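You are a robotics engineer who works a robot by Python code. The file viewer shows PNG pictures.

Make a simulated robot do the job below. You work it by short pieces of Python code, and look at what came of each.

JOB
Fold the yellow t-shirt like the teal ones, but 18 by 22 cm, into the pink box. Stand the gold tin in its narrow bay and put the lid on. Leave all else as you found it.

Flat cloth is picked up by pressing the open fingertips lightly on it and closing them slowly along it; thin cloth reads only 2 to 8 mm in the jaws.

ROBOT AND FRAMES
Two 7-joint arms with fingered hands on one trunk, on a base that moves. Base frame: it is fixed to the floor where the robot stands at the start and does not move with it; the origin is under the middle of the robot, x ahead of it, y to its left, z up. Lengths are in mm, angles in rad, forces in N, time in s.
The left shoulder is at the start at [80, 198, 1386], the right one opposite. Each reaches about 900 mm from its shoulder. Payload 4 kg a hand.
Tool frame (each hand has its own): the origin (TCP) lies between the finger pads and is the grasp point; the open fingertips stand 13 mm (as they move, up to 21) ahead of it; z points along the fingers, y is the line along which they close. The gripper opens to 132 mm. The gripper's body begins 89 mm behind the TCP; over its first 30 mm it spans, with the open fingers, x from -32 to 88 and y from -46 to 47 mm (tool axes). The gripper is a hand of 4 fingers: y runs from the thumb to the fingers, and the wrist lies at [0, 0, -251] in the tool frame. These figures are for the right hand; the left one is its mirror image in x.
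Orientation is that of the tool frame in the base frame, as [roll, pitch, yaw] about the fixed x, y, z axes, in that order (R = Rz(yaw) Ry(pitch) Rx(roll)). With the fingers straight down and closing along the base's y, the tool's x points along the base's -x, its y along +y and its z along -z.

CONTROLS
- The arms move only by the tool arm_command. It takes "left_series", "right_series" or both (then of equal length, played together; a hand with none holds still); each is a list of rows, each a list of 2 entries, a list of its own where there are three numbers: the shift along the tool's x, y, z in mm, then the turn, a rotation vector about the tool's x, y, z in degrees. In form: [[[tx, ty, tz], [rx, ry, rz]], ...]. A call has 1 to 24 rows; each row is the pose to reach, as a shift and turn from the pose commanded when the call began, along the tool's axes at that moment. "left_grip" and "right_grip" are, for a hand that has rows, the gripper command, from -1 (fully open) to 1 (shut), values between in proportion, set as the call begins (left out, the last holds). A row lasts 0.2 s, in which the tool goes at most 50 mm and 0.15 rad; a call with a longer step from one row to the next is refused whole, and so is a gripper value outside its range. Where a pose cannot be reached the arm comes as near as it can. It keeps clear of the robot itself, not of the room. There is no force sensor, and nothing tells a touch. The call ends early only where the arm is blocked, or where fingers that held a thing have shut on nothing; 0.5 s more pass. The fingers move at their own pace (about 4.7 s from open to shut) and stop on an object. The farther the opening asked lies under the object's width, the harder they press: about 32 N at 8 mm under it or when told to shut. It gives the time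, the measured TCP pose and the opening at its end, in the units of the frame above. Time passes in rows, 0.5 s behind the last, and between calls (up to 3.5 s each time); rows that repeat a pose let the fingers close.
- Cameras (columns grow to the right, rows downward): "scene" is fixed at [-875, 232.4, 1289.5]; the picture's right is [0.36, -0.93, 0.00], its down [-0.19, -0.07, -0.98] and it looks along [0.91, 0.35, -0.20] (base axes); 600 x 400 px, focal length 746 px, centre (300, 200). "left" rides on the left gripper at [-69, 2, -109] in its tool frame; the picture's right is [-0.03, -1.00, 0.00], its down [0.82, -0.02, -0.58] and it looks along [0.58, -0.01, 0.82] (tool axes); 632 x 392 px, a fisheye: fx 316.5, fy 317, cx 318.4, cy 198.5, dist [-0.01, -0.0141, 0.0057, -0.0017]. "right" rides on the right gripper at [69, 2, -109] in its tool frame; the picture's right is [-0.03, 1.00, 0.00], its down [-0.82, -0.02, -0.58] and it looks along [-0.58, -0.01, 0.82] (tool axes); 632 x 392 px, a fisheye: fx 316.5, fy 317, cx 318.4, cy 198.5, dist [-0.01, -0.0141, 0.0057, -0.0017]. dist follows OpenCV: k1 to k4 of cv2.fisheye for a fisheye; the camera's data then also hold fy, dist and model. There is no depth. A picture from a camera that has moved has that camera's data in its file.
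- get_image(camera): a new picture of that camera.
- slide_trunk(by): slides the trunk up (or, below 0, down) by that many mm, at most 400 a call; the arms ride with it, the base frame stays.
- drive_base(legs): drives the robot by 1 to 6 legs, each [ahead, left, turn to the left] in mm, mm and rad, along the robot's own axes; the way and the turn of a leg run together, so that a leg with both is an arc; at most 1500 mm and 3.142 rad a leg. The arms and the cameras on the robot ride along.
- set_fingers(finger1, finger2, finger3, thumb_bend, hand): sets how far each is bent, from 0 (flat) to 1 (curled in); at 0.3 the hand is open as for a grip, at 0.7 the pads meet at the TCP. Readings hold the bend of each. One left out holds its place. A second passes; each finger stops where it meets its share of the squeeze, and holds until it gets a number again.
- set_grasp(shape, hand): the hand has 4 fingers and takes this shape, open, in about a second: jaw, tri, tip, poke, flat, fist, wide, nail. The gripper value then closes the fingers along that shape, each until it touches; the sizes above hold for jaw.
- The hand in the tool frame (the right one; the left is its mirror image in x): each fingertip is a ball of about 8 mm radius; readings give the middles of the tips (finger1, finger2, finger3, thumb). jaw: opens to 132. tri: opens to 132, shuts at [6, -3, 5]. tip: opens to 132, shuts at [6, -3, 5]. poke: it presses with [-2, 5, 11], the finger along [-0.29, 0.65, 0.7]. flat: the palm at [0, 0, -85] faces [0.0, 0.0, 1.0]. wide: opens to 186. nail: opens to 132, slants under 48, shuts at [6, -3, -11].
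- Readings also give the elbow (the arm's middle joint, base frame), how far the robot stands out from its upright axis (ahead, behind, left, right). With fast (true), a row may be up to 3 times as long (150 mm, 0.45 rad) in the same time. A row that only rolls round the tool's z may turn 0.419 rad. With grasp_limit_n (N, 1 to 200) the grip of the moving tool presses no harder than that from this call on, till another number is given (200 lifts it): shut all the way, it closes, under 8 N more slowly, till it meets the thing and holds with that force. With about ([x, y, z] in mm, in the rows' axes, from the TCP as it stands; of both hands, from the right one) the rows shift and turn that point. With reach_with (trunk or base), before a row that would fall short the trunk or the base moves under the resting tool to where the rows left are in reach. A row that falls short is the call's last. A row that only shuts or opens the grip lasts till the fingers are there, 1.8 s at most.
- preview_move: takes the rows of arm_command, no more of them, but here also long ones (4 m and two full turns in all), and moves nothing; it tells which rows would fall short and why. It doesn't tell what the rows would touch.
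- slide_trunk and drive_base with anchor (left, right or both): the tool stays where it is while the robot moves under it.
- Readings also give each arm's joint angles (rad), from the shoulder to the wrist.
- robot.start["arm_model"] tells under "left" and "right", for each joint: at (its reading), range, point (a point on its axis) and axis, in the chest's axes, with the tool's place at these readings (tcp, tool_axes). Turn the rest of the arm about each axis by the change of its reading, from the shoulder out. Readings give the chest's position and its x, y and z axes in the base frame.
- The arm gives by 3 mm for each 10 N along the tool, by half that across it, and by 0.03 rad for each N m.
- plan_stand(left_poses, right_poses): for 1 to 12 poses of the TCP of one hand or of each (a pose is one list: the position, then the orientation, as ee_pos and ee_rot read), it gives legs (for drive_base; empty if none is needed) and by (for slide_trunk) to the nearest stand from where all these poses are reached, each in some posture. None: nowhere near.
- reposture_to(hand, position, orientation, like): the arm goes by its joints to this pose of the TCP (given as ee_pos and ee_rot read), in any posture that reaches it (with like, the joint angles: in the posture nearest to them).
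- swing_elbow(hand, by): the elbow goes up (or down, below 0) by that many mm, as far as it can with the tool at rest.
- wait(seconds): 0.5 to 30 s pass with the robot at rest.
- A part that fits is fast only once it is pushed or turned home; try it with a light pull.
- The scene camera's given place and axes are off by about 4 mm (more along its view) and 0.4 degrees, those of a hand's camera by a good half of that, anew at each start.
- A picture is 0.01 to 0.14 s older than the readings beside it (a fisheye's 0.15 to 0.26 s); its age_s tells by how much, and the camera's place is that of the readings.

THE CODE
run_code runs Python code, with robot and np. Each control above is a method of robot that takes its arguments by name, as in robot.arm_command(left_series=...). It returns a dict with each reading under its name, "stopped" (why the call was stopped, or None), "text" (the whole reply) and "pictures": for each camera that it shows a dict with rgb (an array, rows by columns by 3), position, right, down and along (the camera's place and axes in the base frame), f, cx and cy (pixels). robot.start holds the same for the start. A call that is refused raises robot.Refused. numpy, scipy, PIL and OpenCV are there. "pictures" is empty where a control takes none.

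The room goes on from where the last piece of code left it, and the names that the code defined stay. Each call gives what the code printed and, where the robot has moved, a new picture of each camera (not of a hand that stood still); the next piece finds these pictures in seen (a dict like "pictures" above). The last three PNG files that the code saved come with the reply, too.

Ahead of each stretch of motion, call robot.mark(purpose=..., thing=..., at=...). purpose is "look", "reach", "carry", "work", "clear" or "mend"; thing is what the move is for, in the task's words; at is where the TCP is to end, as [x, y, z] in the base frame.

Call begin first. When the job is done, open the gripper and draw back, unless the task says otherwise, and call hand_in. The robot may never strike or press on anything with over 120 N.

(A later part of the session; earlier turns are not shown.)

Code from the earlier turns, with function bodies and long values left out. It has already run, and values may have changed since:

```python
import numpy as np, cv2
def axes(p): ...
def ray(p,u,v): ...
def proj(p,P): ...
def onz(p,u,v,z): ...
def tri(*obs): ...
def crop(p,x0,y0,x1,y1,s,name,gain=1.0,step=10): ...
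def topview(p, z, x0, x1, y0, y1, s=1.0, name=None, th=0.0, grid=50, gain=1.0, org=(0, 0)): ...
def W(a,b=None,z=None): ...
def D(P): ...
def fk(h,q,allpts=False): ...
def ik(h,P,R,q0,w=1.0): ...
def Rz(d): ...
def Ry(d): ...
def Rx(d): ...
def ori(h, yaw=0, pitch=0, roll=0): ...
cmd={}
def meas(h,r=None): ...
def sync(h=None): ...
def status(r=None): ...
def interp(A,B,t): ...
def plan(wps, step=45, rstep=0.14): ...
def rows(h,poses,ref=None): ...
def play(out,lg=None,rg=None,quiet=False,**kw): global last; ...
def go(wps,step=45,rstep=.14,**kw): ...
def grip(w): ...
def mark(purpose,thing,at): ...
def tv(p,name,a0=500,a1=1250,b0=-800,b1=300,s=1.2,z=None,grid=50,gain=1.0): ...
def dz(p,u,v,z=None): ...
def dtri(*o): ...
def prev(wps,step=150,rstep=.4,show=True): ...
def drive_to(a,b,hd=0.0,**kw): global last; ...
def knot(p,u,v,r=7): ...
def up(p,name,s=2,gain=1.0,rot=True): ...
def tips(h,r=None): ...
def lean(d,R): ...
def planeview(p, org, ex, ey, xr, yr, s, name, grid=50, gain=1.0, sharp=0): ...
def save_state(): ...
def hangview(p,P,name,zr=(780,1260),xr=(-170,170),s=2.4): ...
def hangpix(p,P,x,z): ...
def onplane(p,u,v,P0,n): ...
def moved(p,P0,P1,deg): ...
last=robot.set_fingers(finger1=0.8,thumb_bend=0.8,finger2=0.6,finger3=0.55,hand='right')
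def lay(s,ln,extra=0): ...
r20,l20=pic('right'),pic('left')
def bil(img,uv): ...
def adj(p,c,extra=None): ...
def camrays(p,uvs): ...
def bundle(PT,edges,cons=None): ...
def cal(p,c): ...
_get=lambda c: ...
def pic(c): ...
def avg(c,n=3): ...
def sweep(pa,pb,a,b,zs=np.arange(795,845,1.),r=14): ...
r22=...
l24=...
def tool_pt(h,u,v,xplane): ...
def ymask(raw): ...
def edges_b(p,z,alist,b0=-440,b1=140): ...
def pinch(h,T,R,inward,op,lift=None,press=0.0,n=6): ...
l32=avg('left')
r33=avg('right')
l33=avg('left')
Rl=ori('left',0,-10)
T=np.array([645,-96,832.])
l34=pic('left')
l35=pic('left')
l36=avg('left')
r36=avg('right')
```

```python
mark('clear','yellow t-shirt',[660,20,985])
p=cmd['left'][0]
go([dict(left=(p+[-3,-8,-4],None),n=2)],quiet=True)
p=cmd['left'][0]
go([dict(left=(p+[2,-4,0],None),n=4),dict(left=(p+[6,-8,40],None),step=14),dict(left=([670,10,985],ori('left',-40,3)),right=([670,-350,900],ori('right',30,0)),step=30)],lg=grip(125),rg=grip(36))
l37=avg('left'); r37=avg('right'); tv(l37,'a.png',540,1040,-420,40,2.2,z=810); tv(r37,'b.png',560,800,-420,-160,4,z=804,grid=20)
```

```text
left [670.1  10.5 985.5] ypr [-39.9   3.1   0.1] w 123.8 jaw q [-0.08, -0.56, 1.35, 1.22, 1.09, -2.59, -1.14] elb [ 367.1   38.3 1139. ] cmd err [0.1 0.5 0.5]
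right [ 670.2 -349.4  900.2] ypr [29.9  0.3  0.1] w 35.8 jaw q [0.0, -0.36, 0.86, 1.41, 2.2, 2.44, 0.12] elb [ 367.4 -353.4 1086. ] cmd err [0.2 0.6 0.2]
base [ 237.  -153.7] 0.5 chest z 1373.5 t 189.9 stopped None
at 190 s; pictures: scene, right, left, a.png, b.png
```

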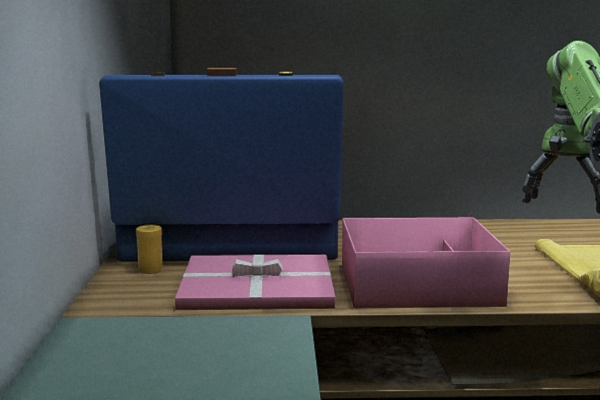

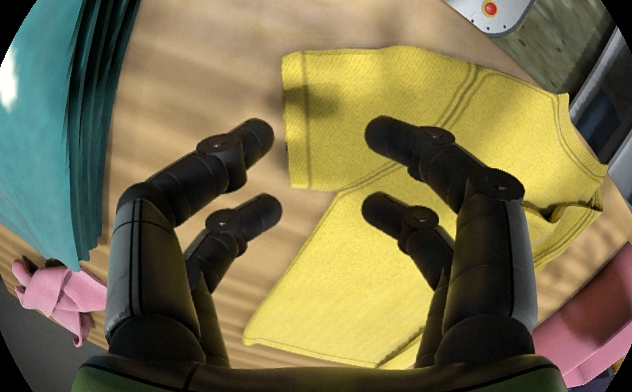

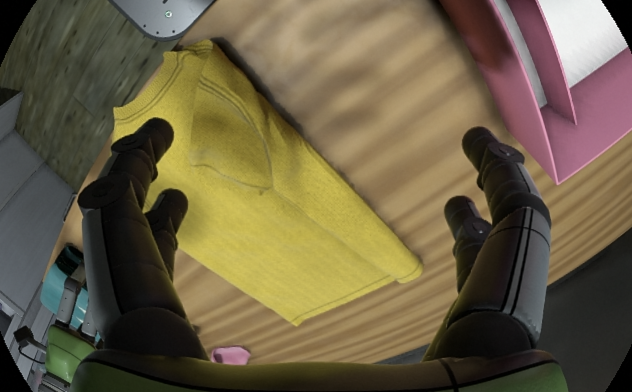

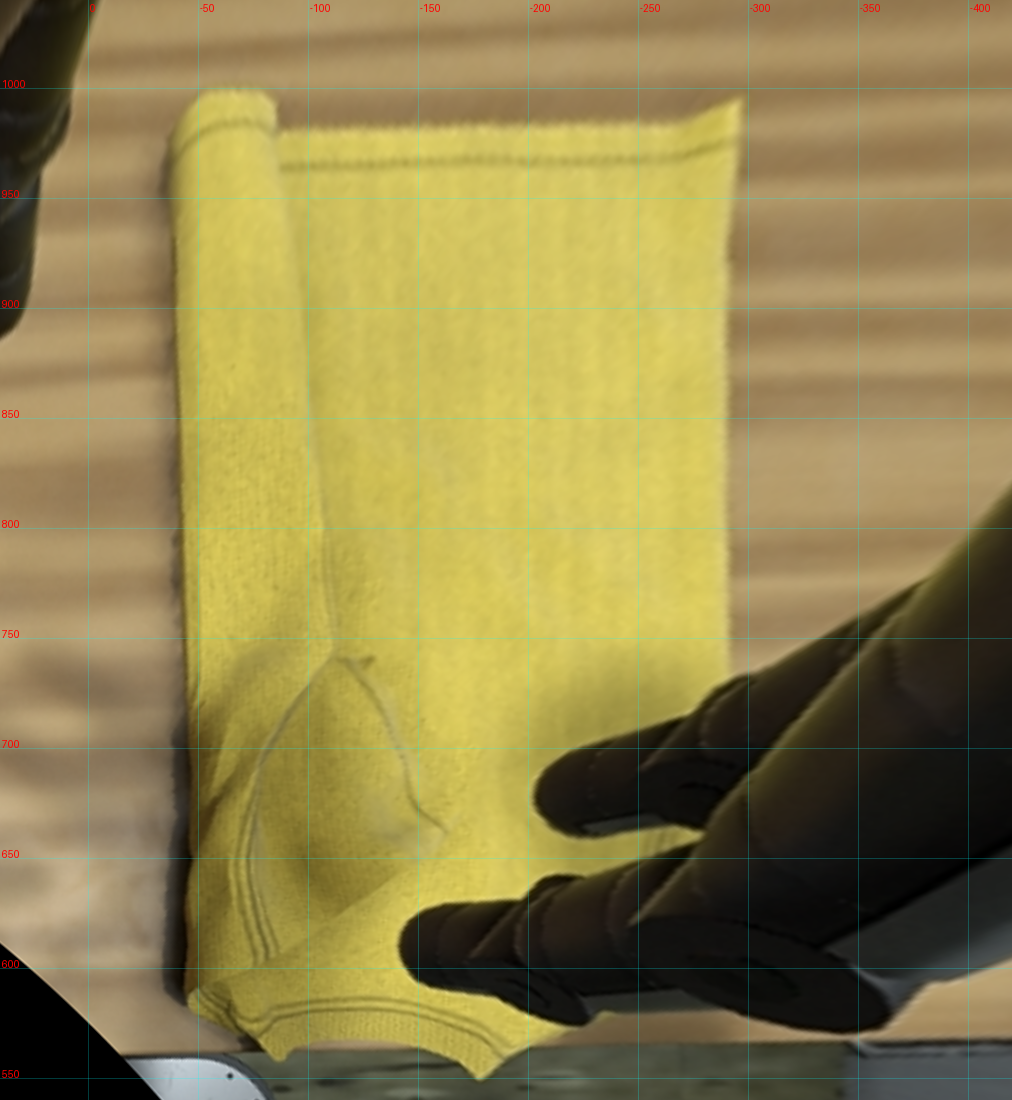

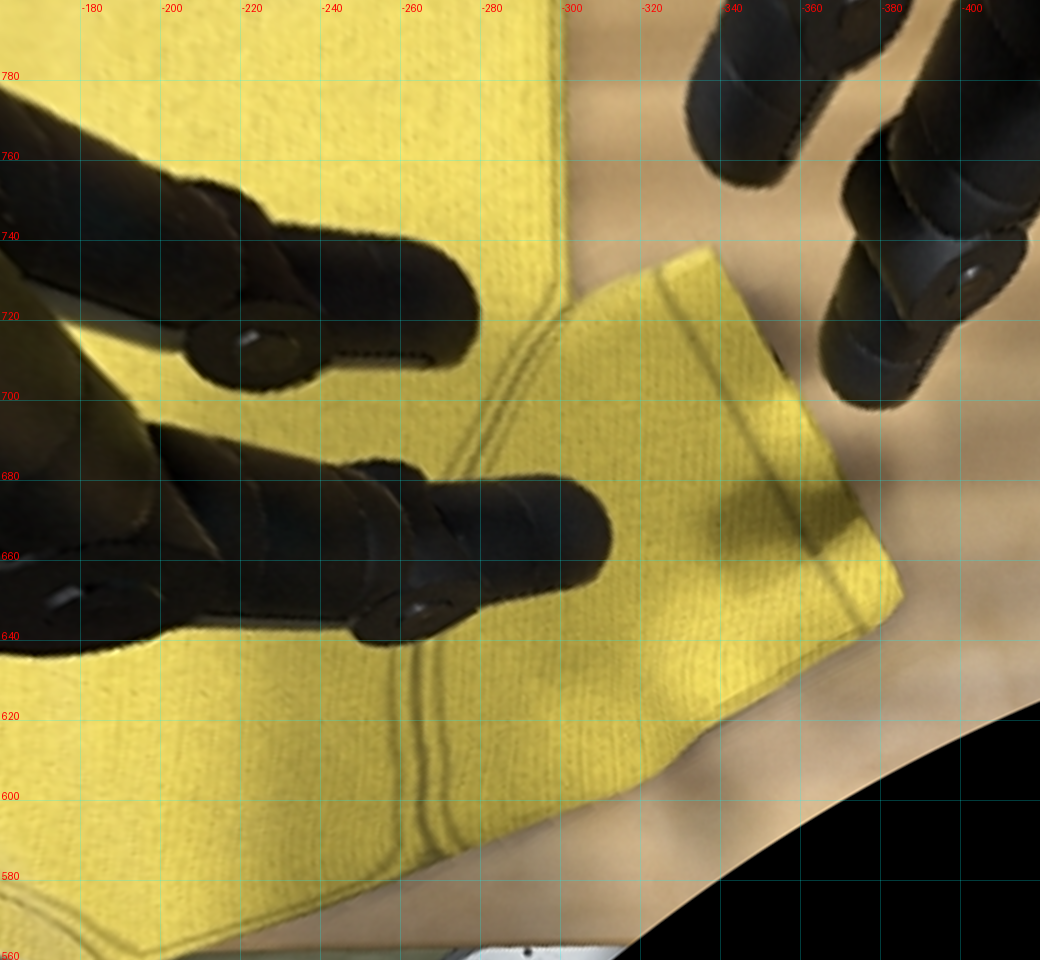

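```python
Rr=ori('right',28.5,0,5.5); T=np.array([676,-362,813.])
mark('reach','yellow t-shirt',T)
go([dict(right=(T+[0,0,24],Rr),left=([680,90,1000],ori('left',-45,8)),step=25),dict(right=(T,Rr),step=6)],rg=grip(32)); print(tips('right'))
mark('work','yellow t-shirt',[665,-116,833])
pinch('right',T,Rr,[-.48,.88,0],32,lift=[-2,10,28])
r38=pic('right'); up(r38,'a.png',gain=1.1)
```

```text
left [ 679.3   90.4 1000.4] ypr [-45.2   8.    0. ] w 123.8 jaw q [0.2, -0.52, 1.33, 1.25, 1.2, -2.62, -1.44] elb [ 373.8   55.  1138. ] cmd err [-0.7  0.4  0.4]
right [ 677.3 -361.5  816.3] ypr [28.3 -0.   4.9] w 31.9 jaw q [0.08, -0.2, 0.59, 1.3, 2.47, 2.15, 0.27] elb [ 380.4 -358.6 1067. ] cmd err [1.3 0.5 3.3]
base [ 237.  -153.7] 0.5 chest z 1373.6 t 192.2 stopped None
[[ 649.8 -349.1  813.6]
 [ 681.5 -331.8  813.1]
 [ 703.5 -373.3  809.5]
 [ 671.3 -390.2  809.7]]
left [ 679.9   90.  1000.3] ypr [-45.2   7.9   0. ] w 123.8 jaw q [0.2, -0.52, 1.33, 1.25, 1.2, -2.62, -1.44] elb [ 373.4   54.  1138. ] cmd err [-0.1  0.   0.3]
right [ 666.6 -336.4  841.1] ypr [28.4 -0.   5.3] w 0.0 jaw q [0.02, -0.27, 0.66, 1.37, 2.41, 2.26, 0.26] elb [ 369.2 -354.1 1070. ] cmd err [0.3 1.5 0.1]
base [ 237.  -153.6] 0.5 chest z 1373.5 t 195.2 stopped None
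[[18.6, 6.5, 5.6], [-17.9, 7.0, 5.7], [-17.7, -8.0, 5.2], [18.6, -6.7, 6.0]]
at 195 s; pictures: scene, right, left, a.png
```

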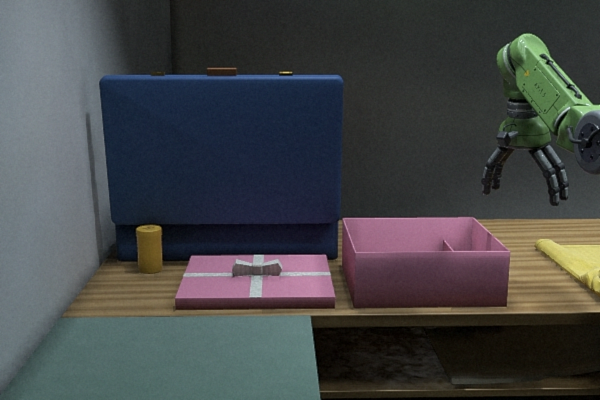

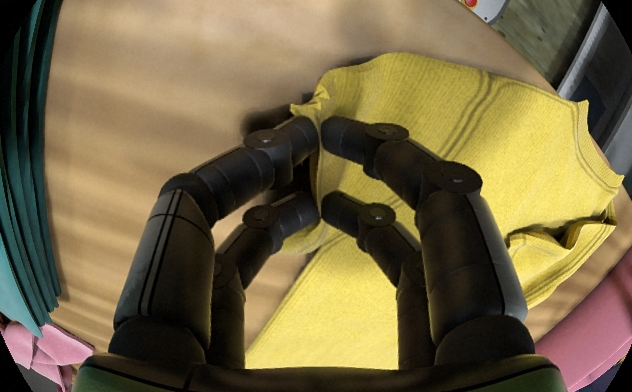

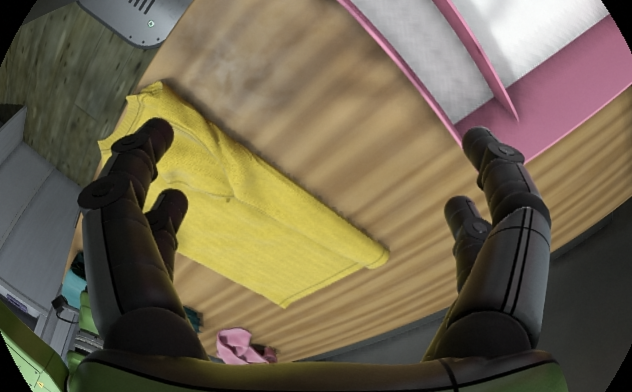

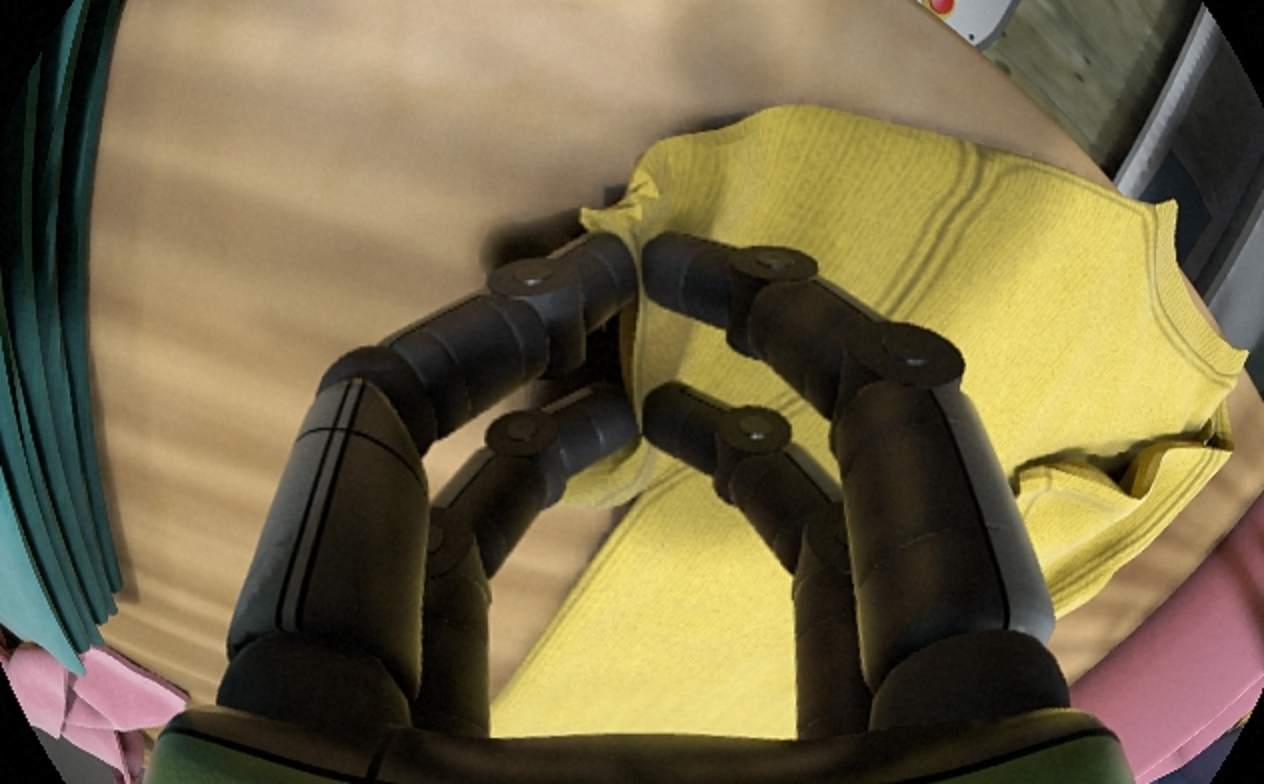

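```python
w=[dict(right=([665,-295,890],ori('right',18,0,0)),step=16),dict(right=([663,-227,915],ori('right',0,0,-6)),step=16),dict(right=([662,-155,888],ori('right',-18,0,-14)),step=16),dict(right=([662,-116,840],ori('right',-28,0,-18)),step=12)]
r=prev(w,step=16,rstep=.13)
if 'every row' in r['text']:
    go(w,rstep=.1); l39,r39=avg('left'),avg('right')
    tv(r39,'a.png',540,1040,-400,40,2.2,z=810); up(r39,'b.png'); tv(l39,'c.png',540,1040,-400,40,1.8,z=812)
```

```text
21 rows: every row is in reach
left [679.9  90.6 999.7] ypr [-45.2   8.    0. ] w 123.8 jaw q [0.2, -0.52, 1.33, 1.25, 1.2, -2.62, -1.44] elb [ 372.5   54.4 1138. ] cmd err [-0.1  0.6 -0.3]
right [ 662.4 -114.3  840.7] ypr [-28.   -0.1 -17.9] w 0.0 jaw q [-0.67, 0.35, 0.26, 1.03, 2.05, 2.48, 1.74] elb [ 457.5 -239.8 1098. ] cmd err [0.4 1.7 0.7]
base [ 237.  -153.7] 0.5 chest z 1373.5 t 200.0 stopped None
at 200 s; pictures: scene, right, a.png, b.png, c.png
```

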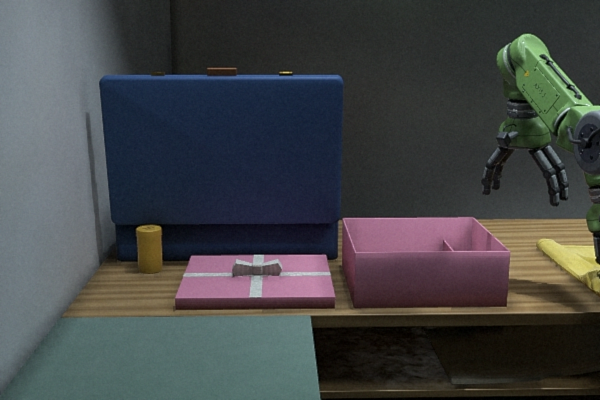

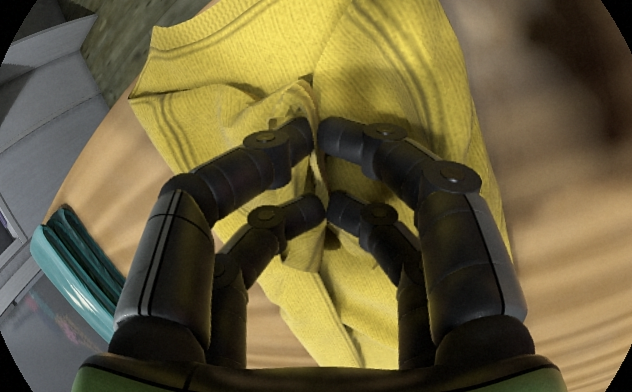

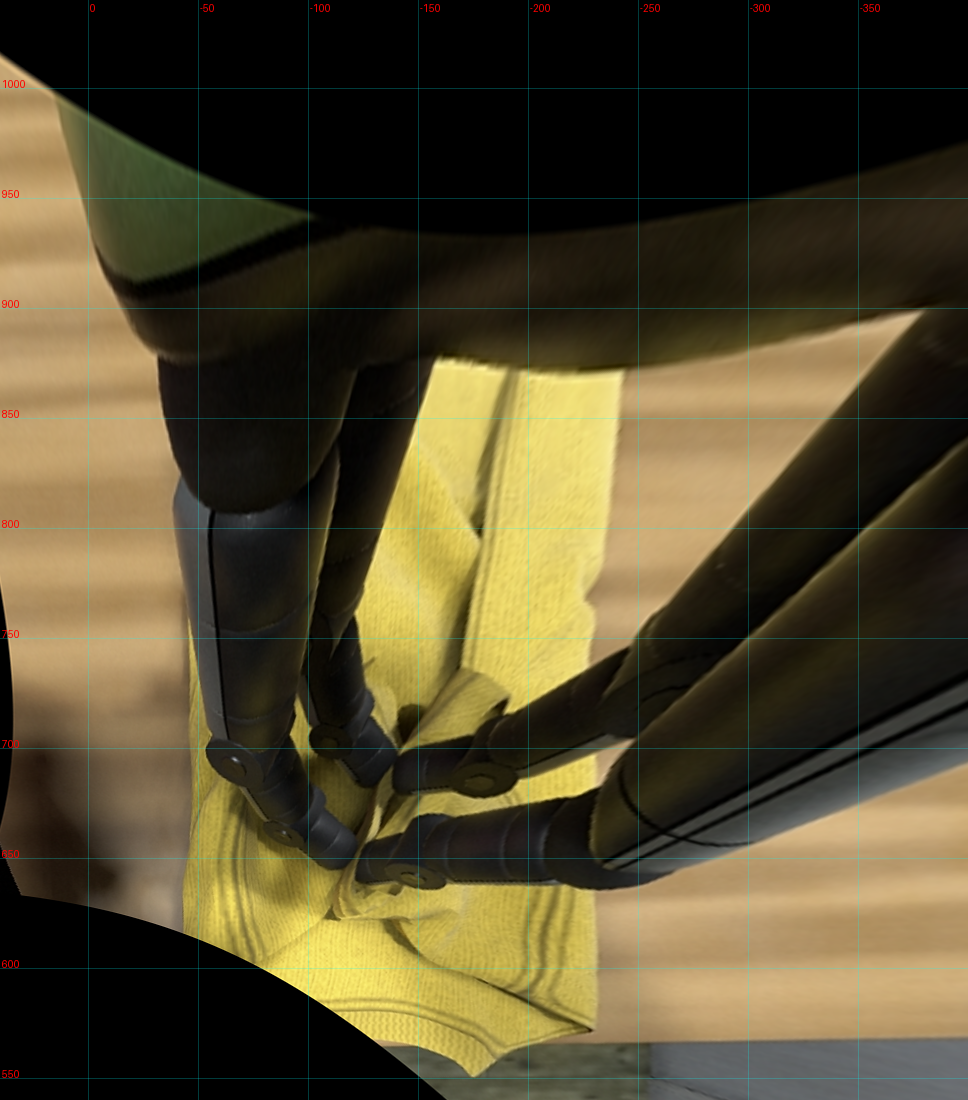

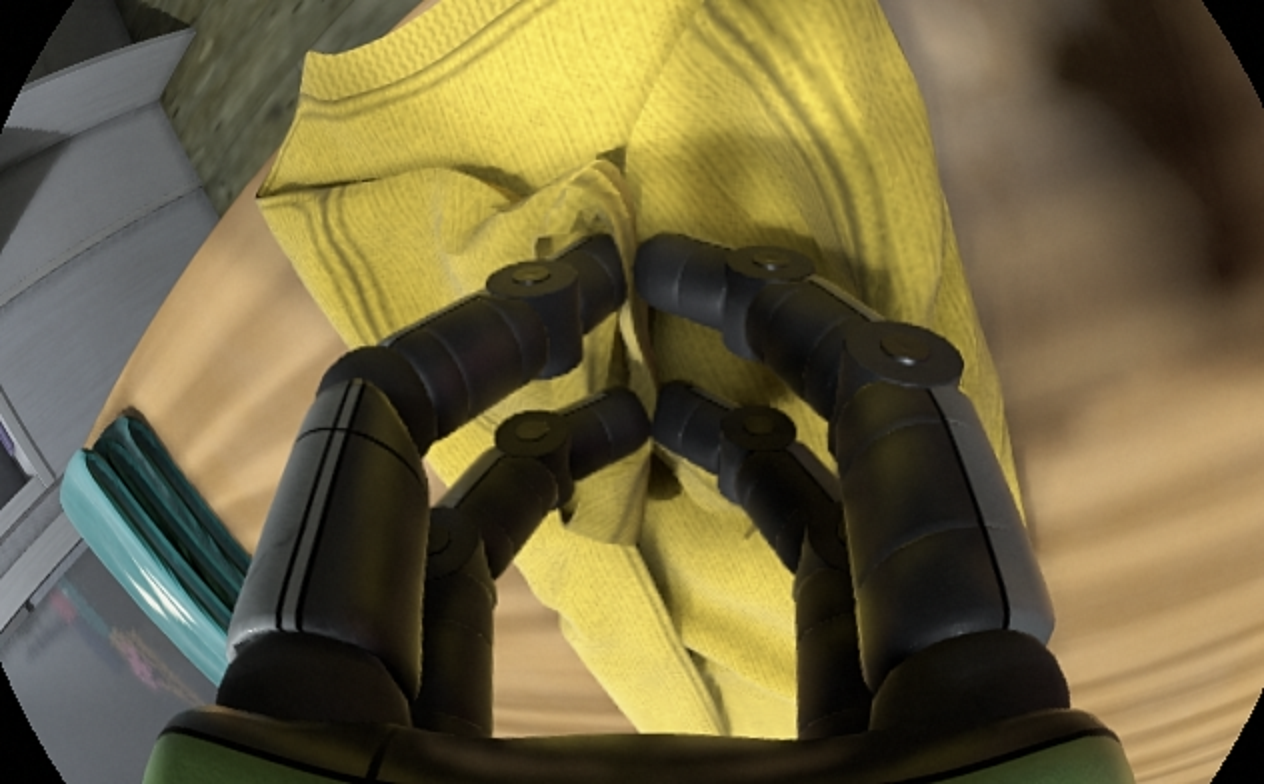

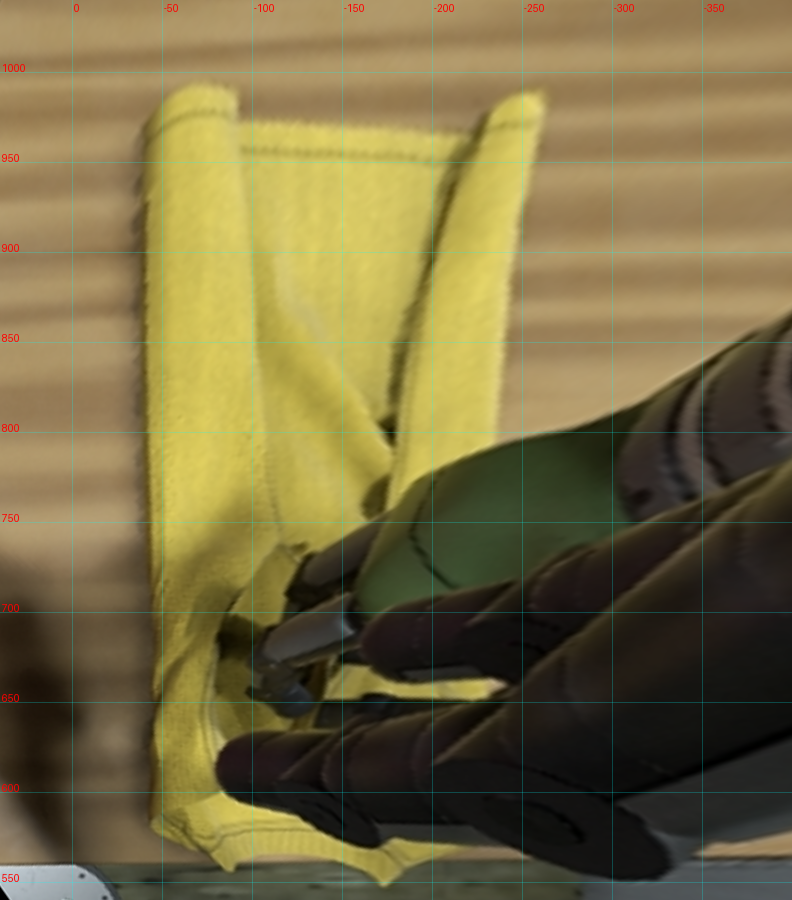

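```python
p=cmd['right'][0]
mark('clear','yellow t-shirt',[700,-230,1000])
go([dict(right=(p+[2,6,-2],None),n=3),dict(right=(p+[6,16,4],None),n=2),dict(right=(p+[8,16,45],ori('right',-20,0,-10)),step=15),dict(right=([700,-215,1005],ori('right',0,0,0)),left=([700,20,1005],ori('left',-20,3)),step=30)],rg=grip(125))
l40,r40=avg('left'),avg('right')
tv(r40,'a.png',540,1040,-340,40,2.3,z=815); tv(l40,'b.png',540,1040,-340,40,2.3,z=815)
```

```text
left [ 699.7   19.4 1004.9] ypr [-19.9   2.9  -0. ] w 123.8 jaw q [-0.06, -0.46, 1.4, 1.07, 1.05, -2.57, -0.83] elb [ 394.9   37.8 1160. ] cmd err [-0.3 -0.6 -0.1]
right [ 699.5 -215.2 1005.3] ypr [-0.2  0.4  0.3] w 126.0 jaw q [-0.34, -0.22, 1.14, 1.15, 1.85, 2.85, 0.63] elb [ 427.9 -313.1 1144. ] cmd err [-0.5 -0.2  0.3]
base [ 237.  -153.7] 0.5 chest z 1380.2 t 203.4 stopped None
at 203 s; pictures: scene, right, left, a.png, b.png
```

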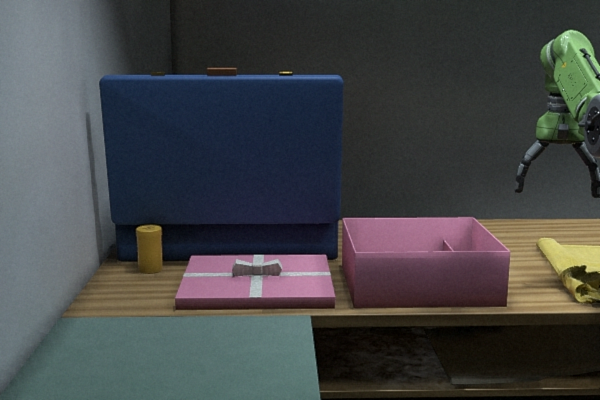

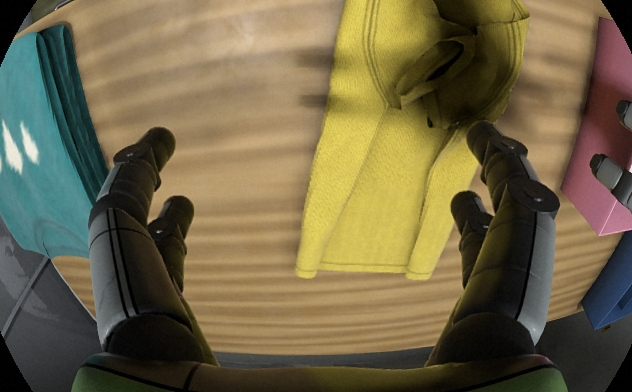

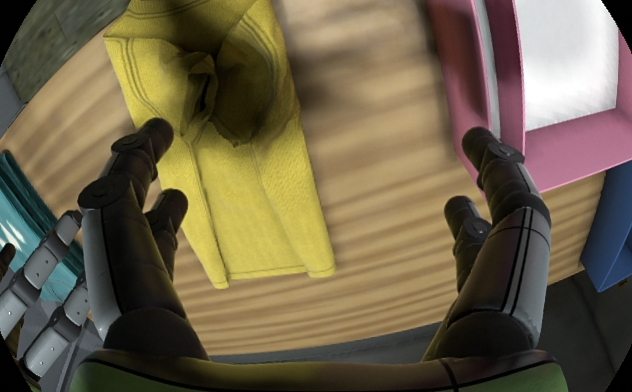

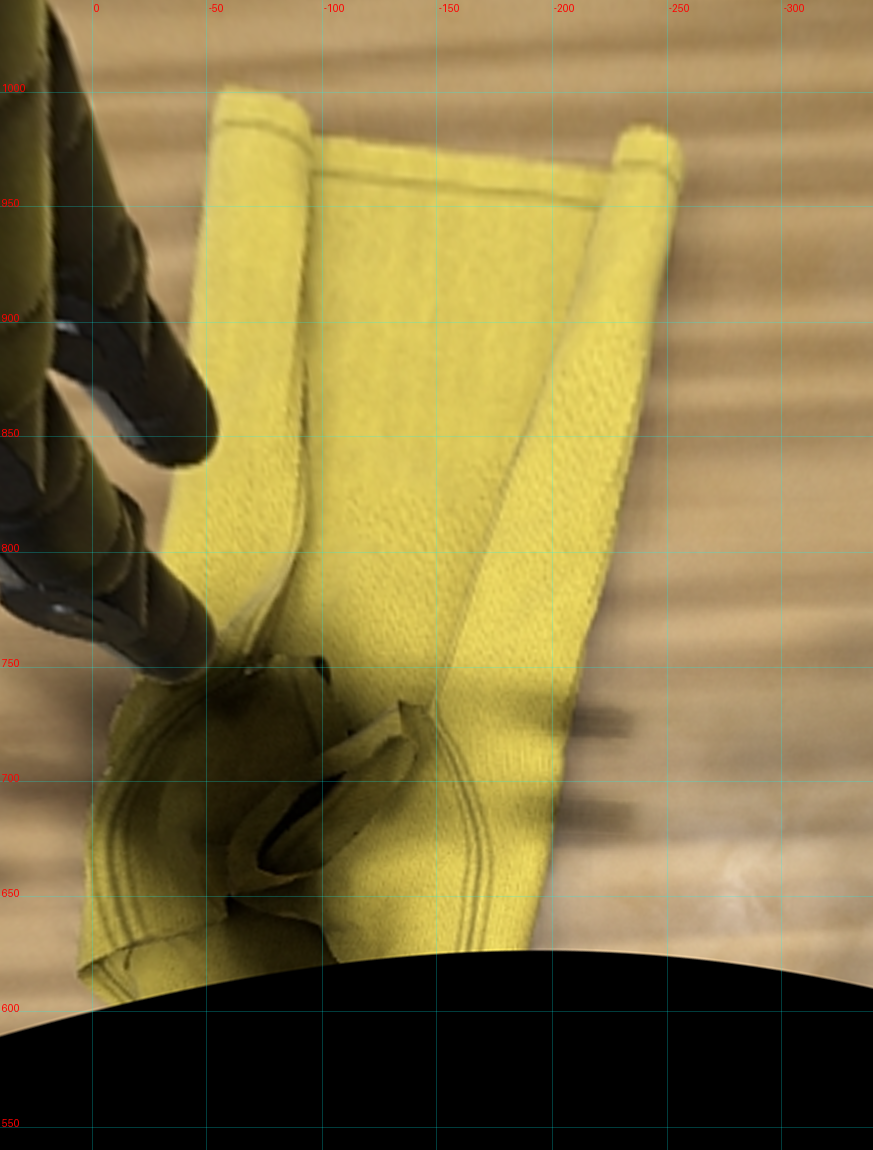

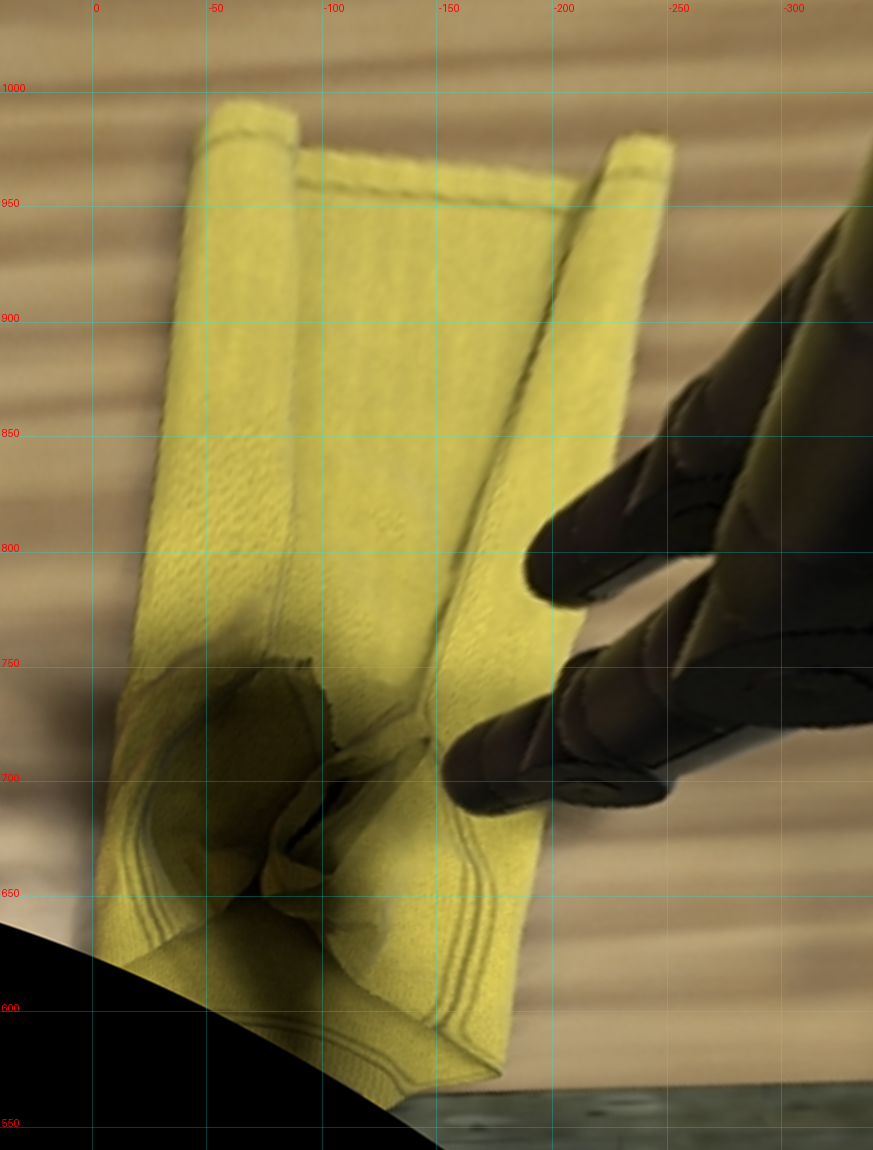

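```python
R20=cal(r20,'r')
X,e=dtri((R20,559.5,215),(l24,111,40),(r22,481,8.5)); print('button',X,e)
zt=X[2]-15
print('plate front',[dz(l24,u,v,zt) for u,v in((159,70),(163,120),(165,150))])
for z in (30,100,200): print('skirt',z,dz(l24,169,110,z))
print('rail',[dz(l24,u,v,0) for u,v in((184,30),(190,100))], [dz(l24,u,v,40) for u,v in((184,30),(190,100))])
crop(l24,100,0,260,220,5,'a.png',1.4)
crop(r40,370,0,540,150,6,'b.png',1.6); crop(l40,130,0,300,170,6,'c.png',1.7)
```

```text
button [376.8 -28.  254.5] [0.7, 0.9, 0.9]
plate front [array([ 470.7, -116.4,  239.5]), array([ 462.6, -230.2,  239.5]), array([ 453.4, -303.4,  239.5])]
skirt 30 [ 459.9 -274.2   30. ]
skirt 100 [ 466.6 -252.7  100. ]
skirt 200 [ 476.2 -222.   200. ]
rail [array([527.1, -53.9,   0. ]), array([ 524.4, -264.6,    0. ])] [array([527.9, -51.6,  40. ]), array([ 525.4, -253.2,   40. ])]
at 203 s; pictures: a.png, b.png, c.png
```

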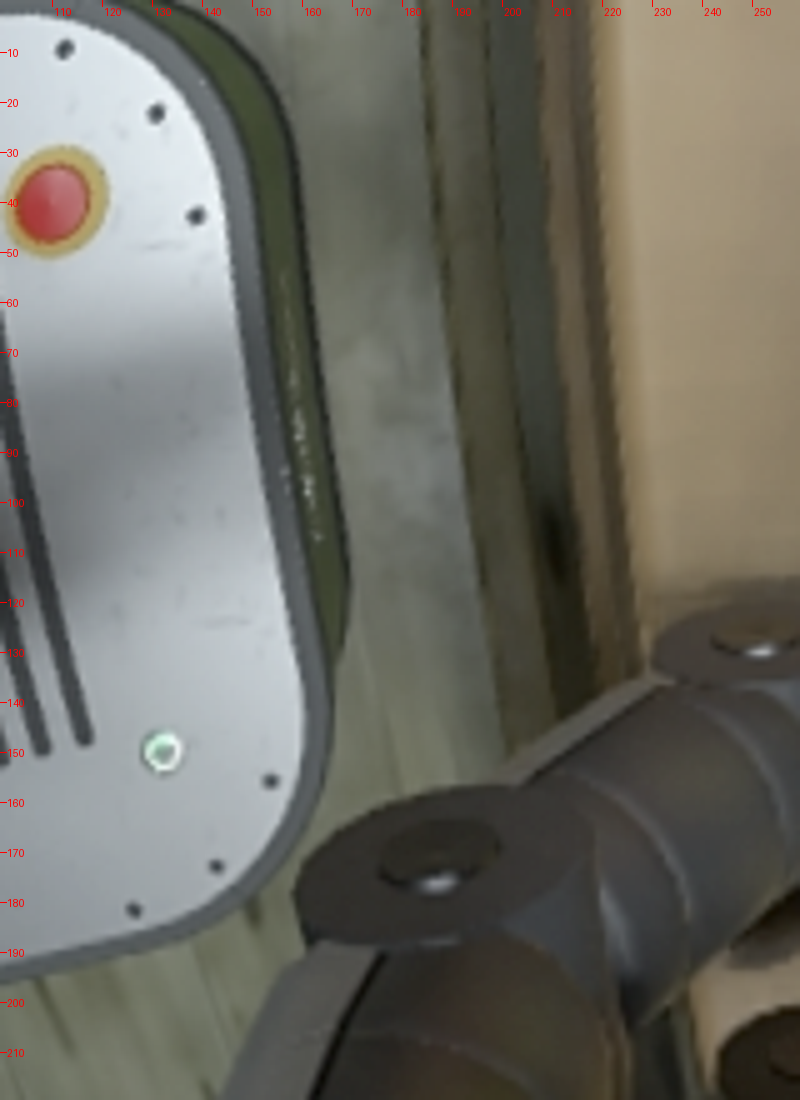

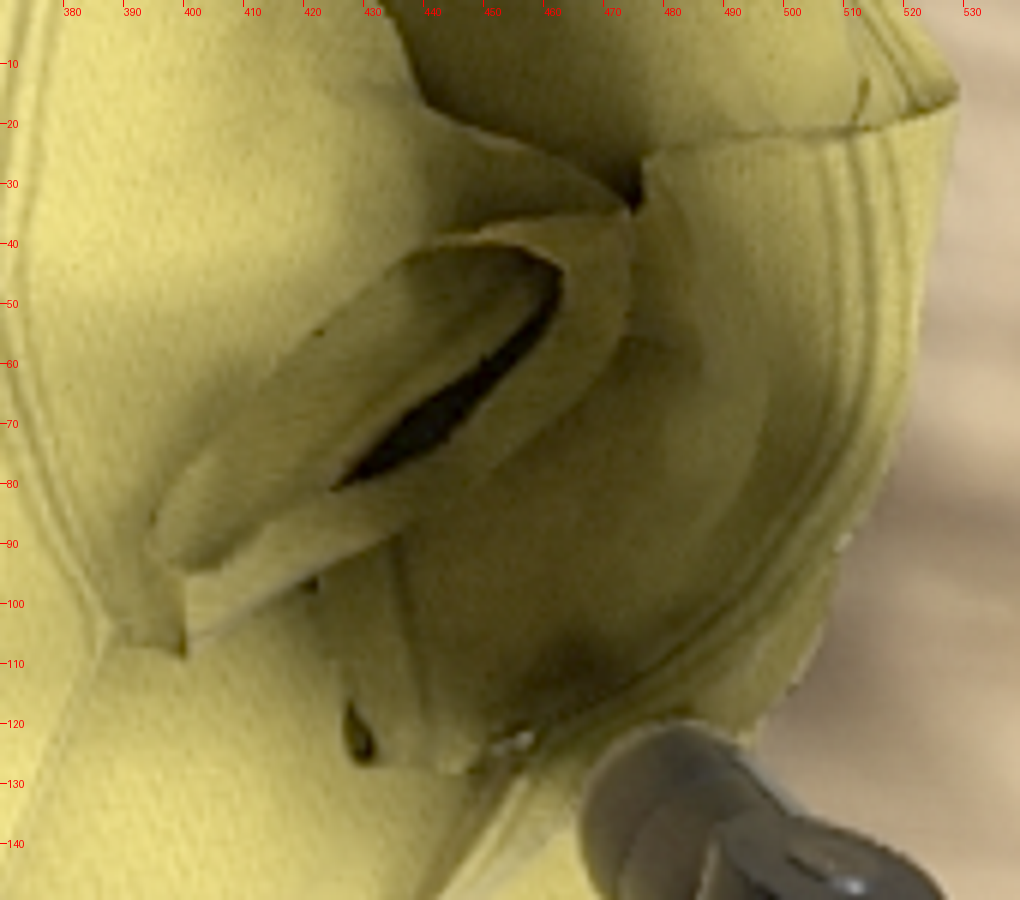

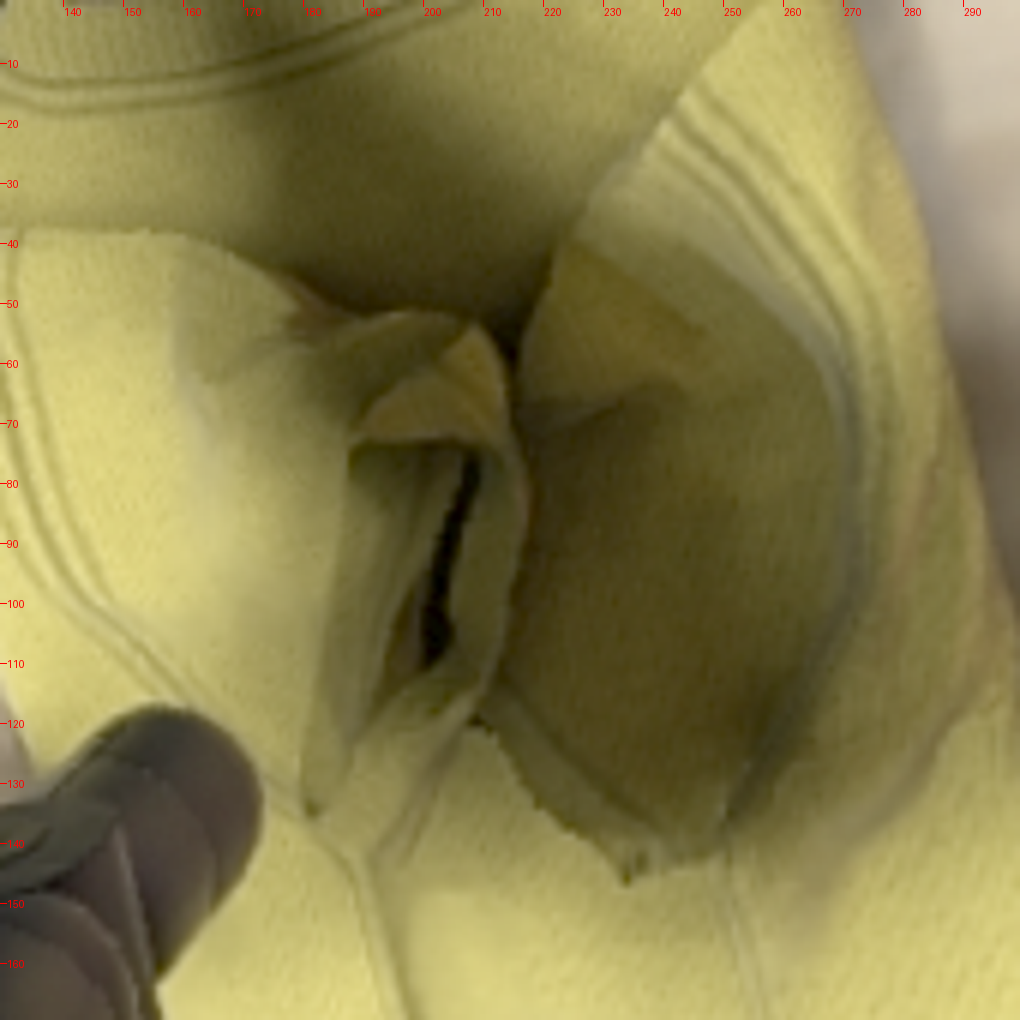

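```python
print(dtri((r40,400,108),(l40,191,143)),dtri((r40,463,45),(l40,209,73)),dtri((r40,441,40),(l40,188,73)),dtri((r40,428,126),(l40,234,146)))
Rr=ori('right',-42,0); T=np.array([687,-101,831.])
mark('reach','yellow t-shirt',T)
go([dict(right=(T+[0,-8,50],Rr),left=([700,90,1005],ori('left',-35,8)),n=15)],rg=grip(44),quiet=True)
r41=avg('right'); tv(r41,'a.png',580,800,-220,20,4,z=826,grid=20); status()
```

```text
(array([ 730.2, -136. ,  822.1]), [1.2, 1.2]) (array([664.1, -77.9, 826.9]), [2.3, 2.3]) (array([658.9, -99.9, 823. ]), [1.0, 1.0]) (array([756.5, -98.3, 806.7]), [0.2, 0.2])
left [ 698.9   89.2 1004.3] ypr [-35.1   7.8   0.1] w 123.8 jaw q [0.17, -0.45, 1.29, 1.22, 1.14, -2.56, -1.29] elb [ 386.8   55.1 1143. ] cmd err [-1.1 -0.8 -0.7]
right [ 687.9 -109.5  881.4] ypr [-42.2  -0.1   0.2] w 43.6 jaw q [-0.57, 0.1, 0.47, 1.26, 2.3, 2.3, 2.05] elb [ 431.3 -277.8 1091. ] cmd err [ 0.9 -0.5  0.4]
base [ 237.  -153.7] 0.5 chest z 1379.9 t 207.4 stopped None
at 207 s; pictures: scene, right, left, a.png
```

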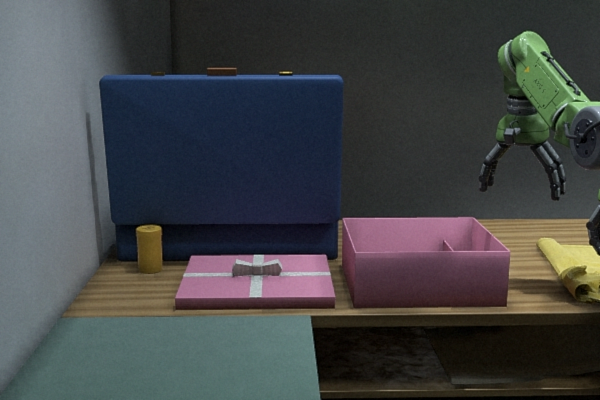

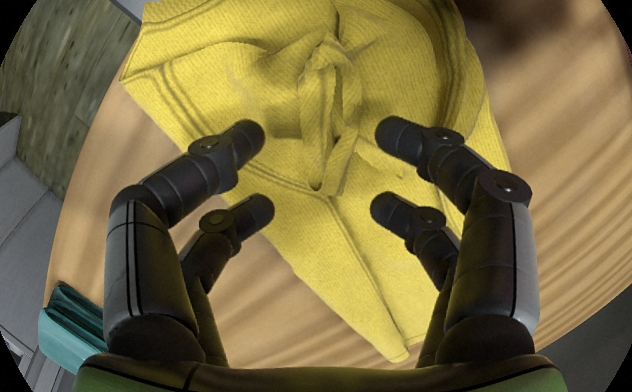

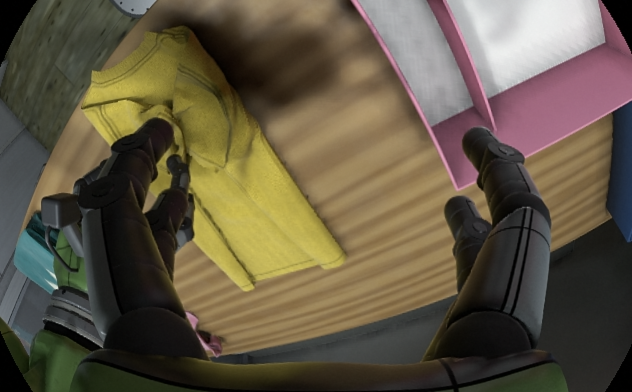

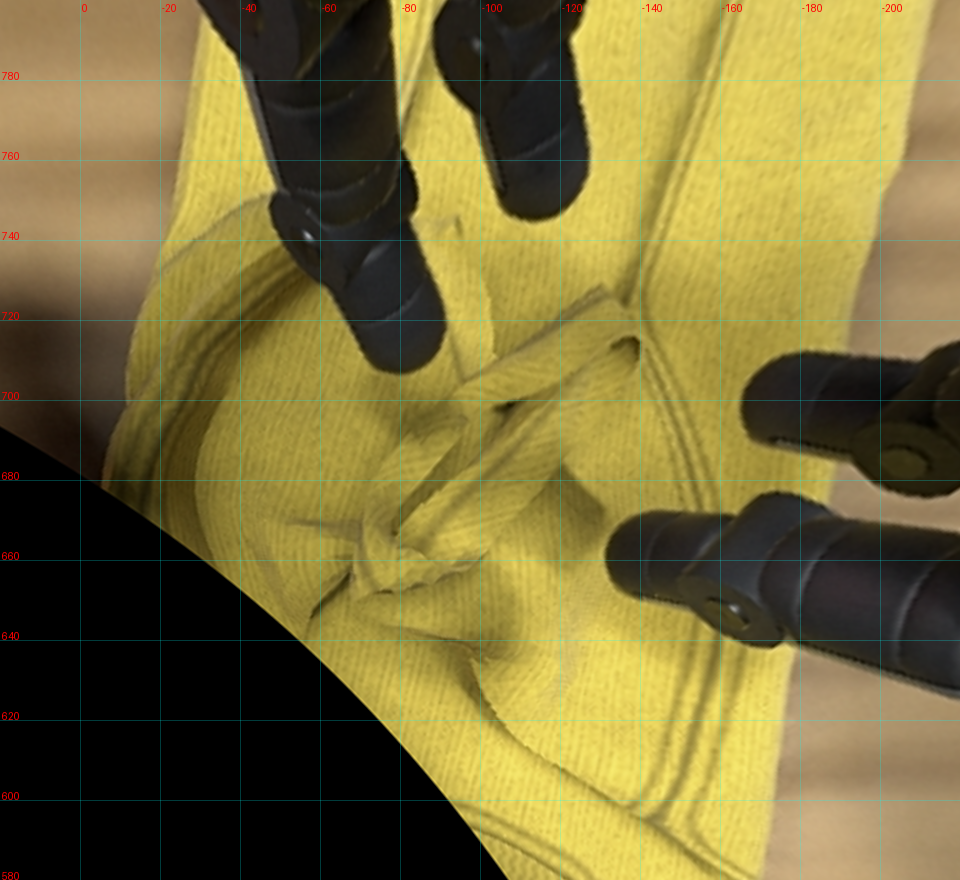

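```python
T=np.array([684,-103,827.5])
go([dict(right=(T,Rr),step=12)],quiet=True)
mark('work','yellow t-shirt',[692,-72,833])
go([dict(right=(T,Rr),n=9),dict(right=(T+[3,12,10],Rr),step=6),dict(right=(T+[7,30,6],ori('right',-38,0)),step=6)],rg=1)
print(last['right_fingertips'])
r42=avg('right'); l42=avg('left'); tv(r42,'a.png',540,1040,-300,40,2.2,z=815); tv(l42,'b.png',540,1040,-300,40,2.2,z=815); up(r42,'c.png')
```

```text
left [ 698.8   89.  1004.7] ypr [-35.1   7.8   0.1] w 123.8 jaw q [0.17, -0.45, 1.29, 1.22, 1.14, -2.56, -1.29] elb [ 386.8   55.1 1143. ] cmd err [-1.2 -1.  -0.3]
right [691.4 -72.9 833.5] ypr [-38.1   0.1   0.1] w 0.0 jaw q [-0.63, 0.24, 0.3, 1.12, 2.45, 2.04, 2.19] elb [ 443.7 -258.  1092. ] cmd err [0.4 0.1 0. ]
base [ 237.  -153.7] 0.5 chest z 1379.9 t 214.8 stopped None
[[18.2, 10.6, 6.9], [-18.2, 9.0, 6.2], [-18.3, -5.3, 6.1], [19.4, -4.8, 6.1]]
at 215 s; pictures: scene, right, a.png, b.png, c.png
```

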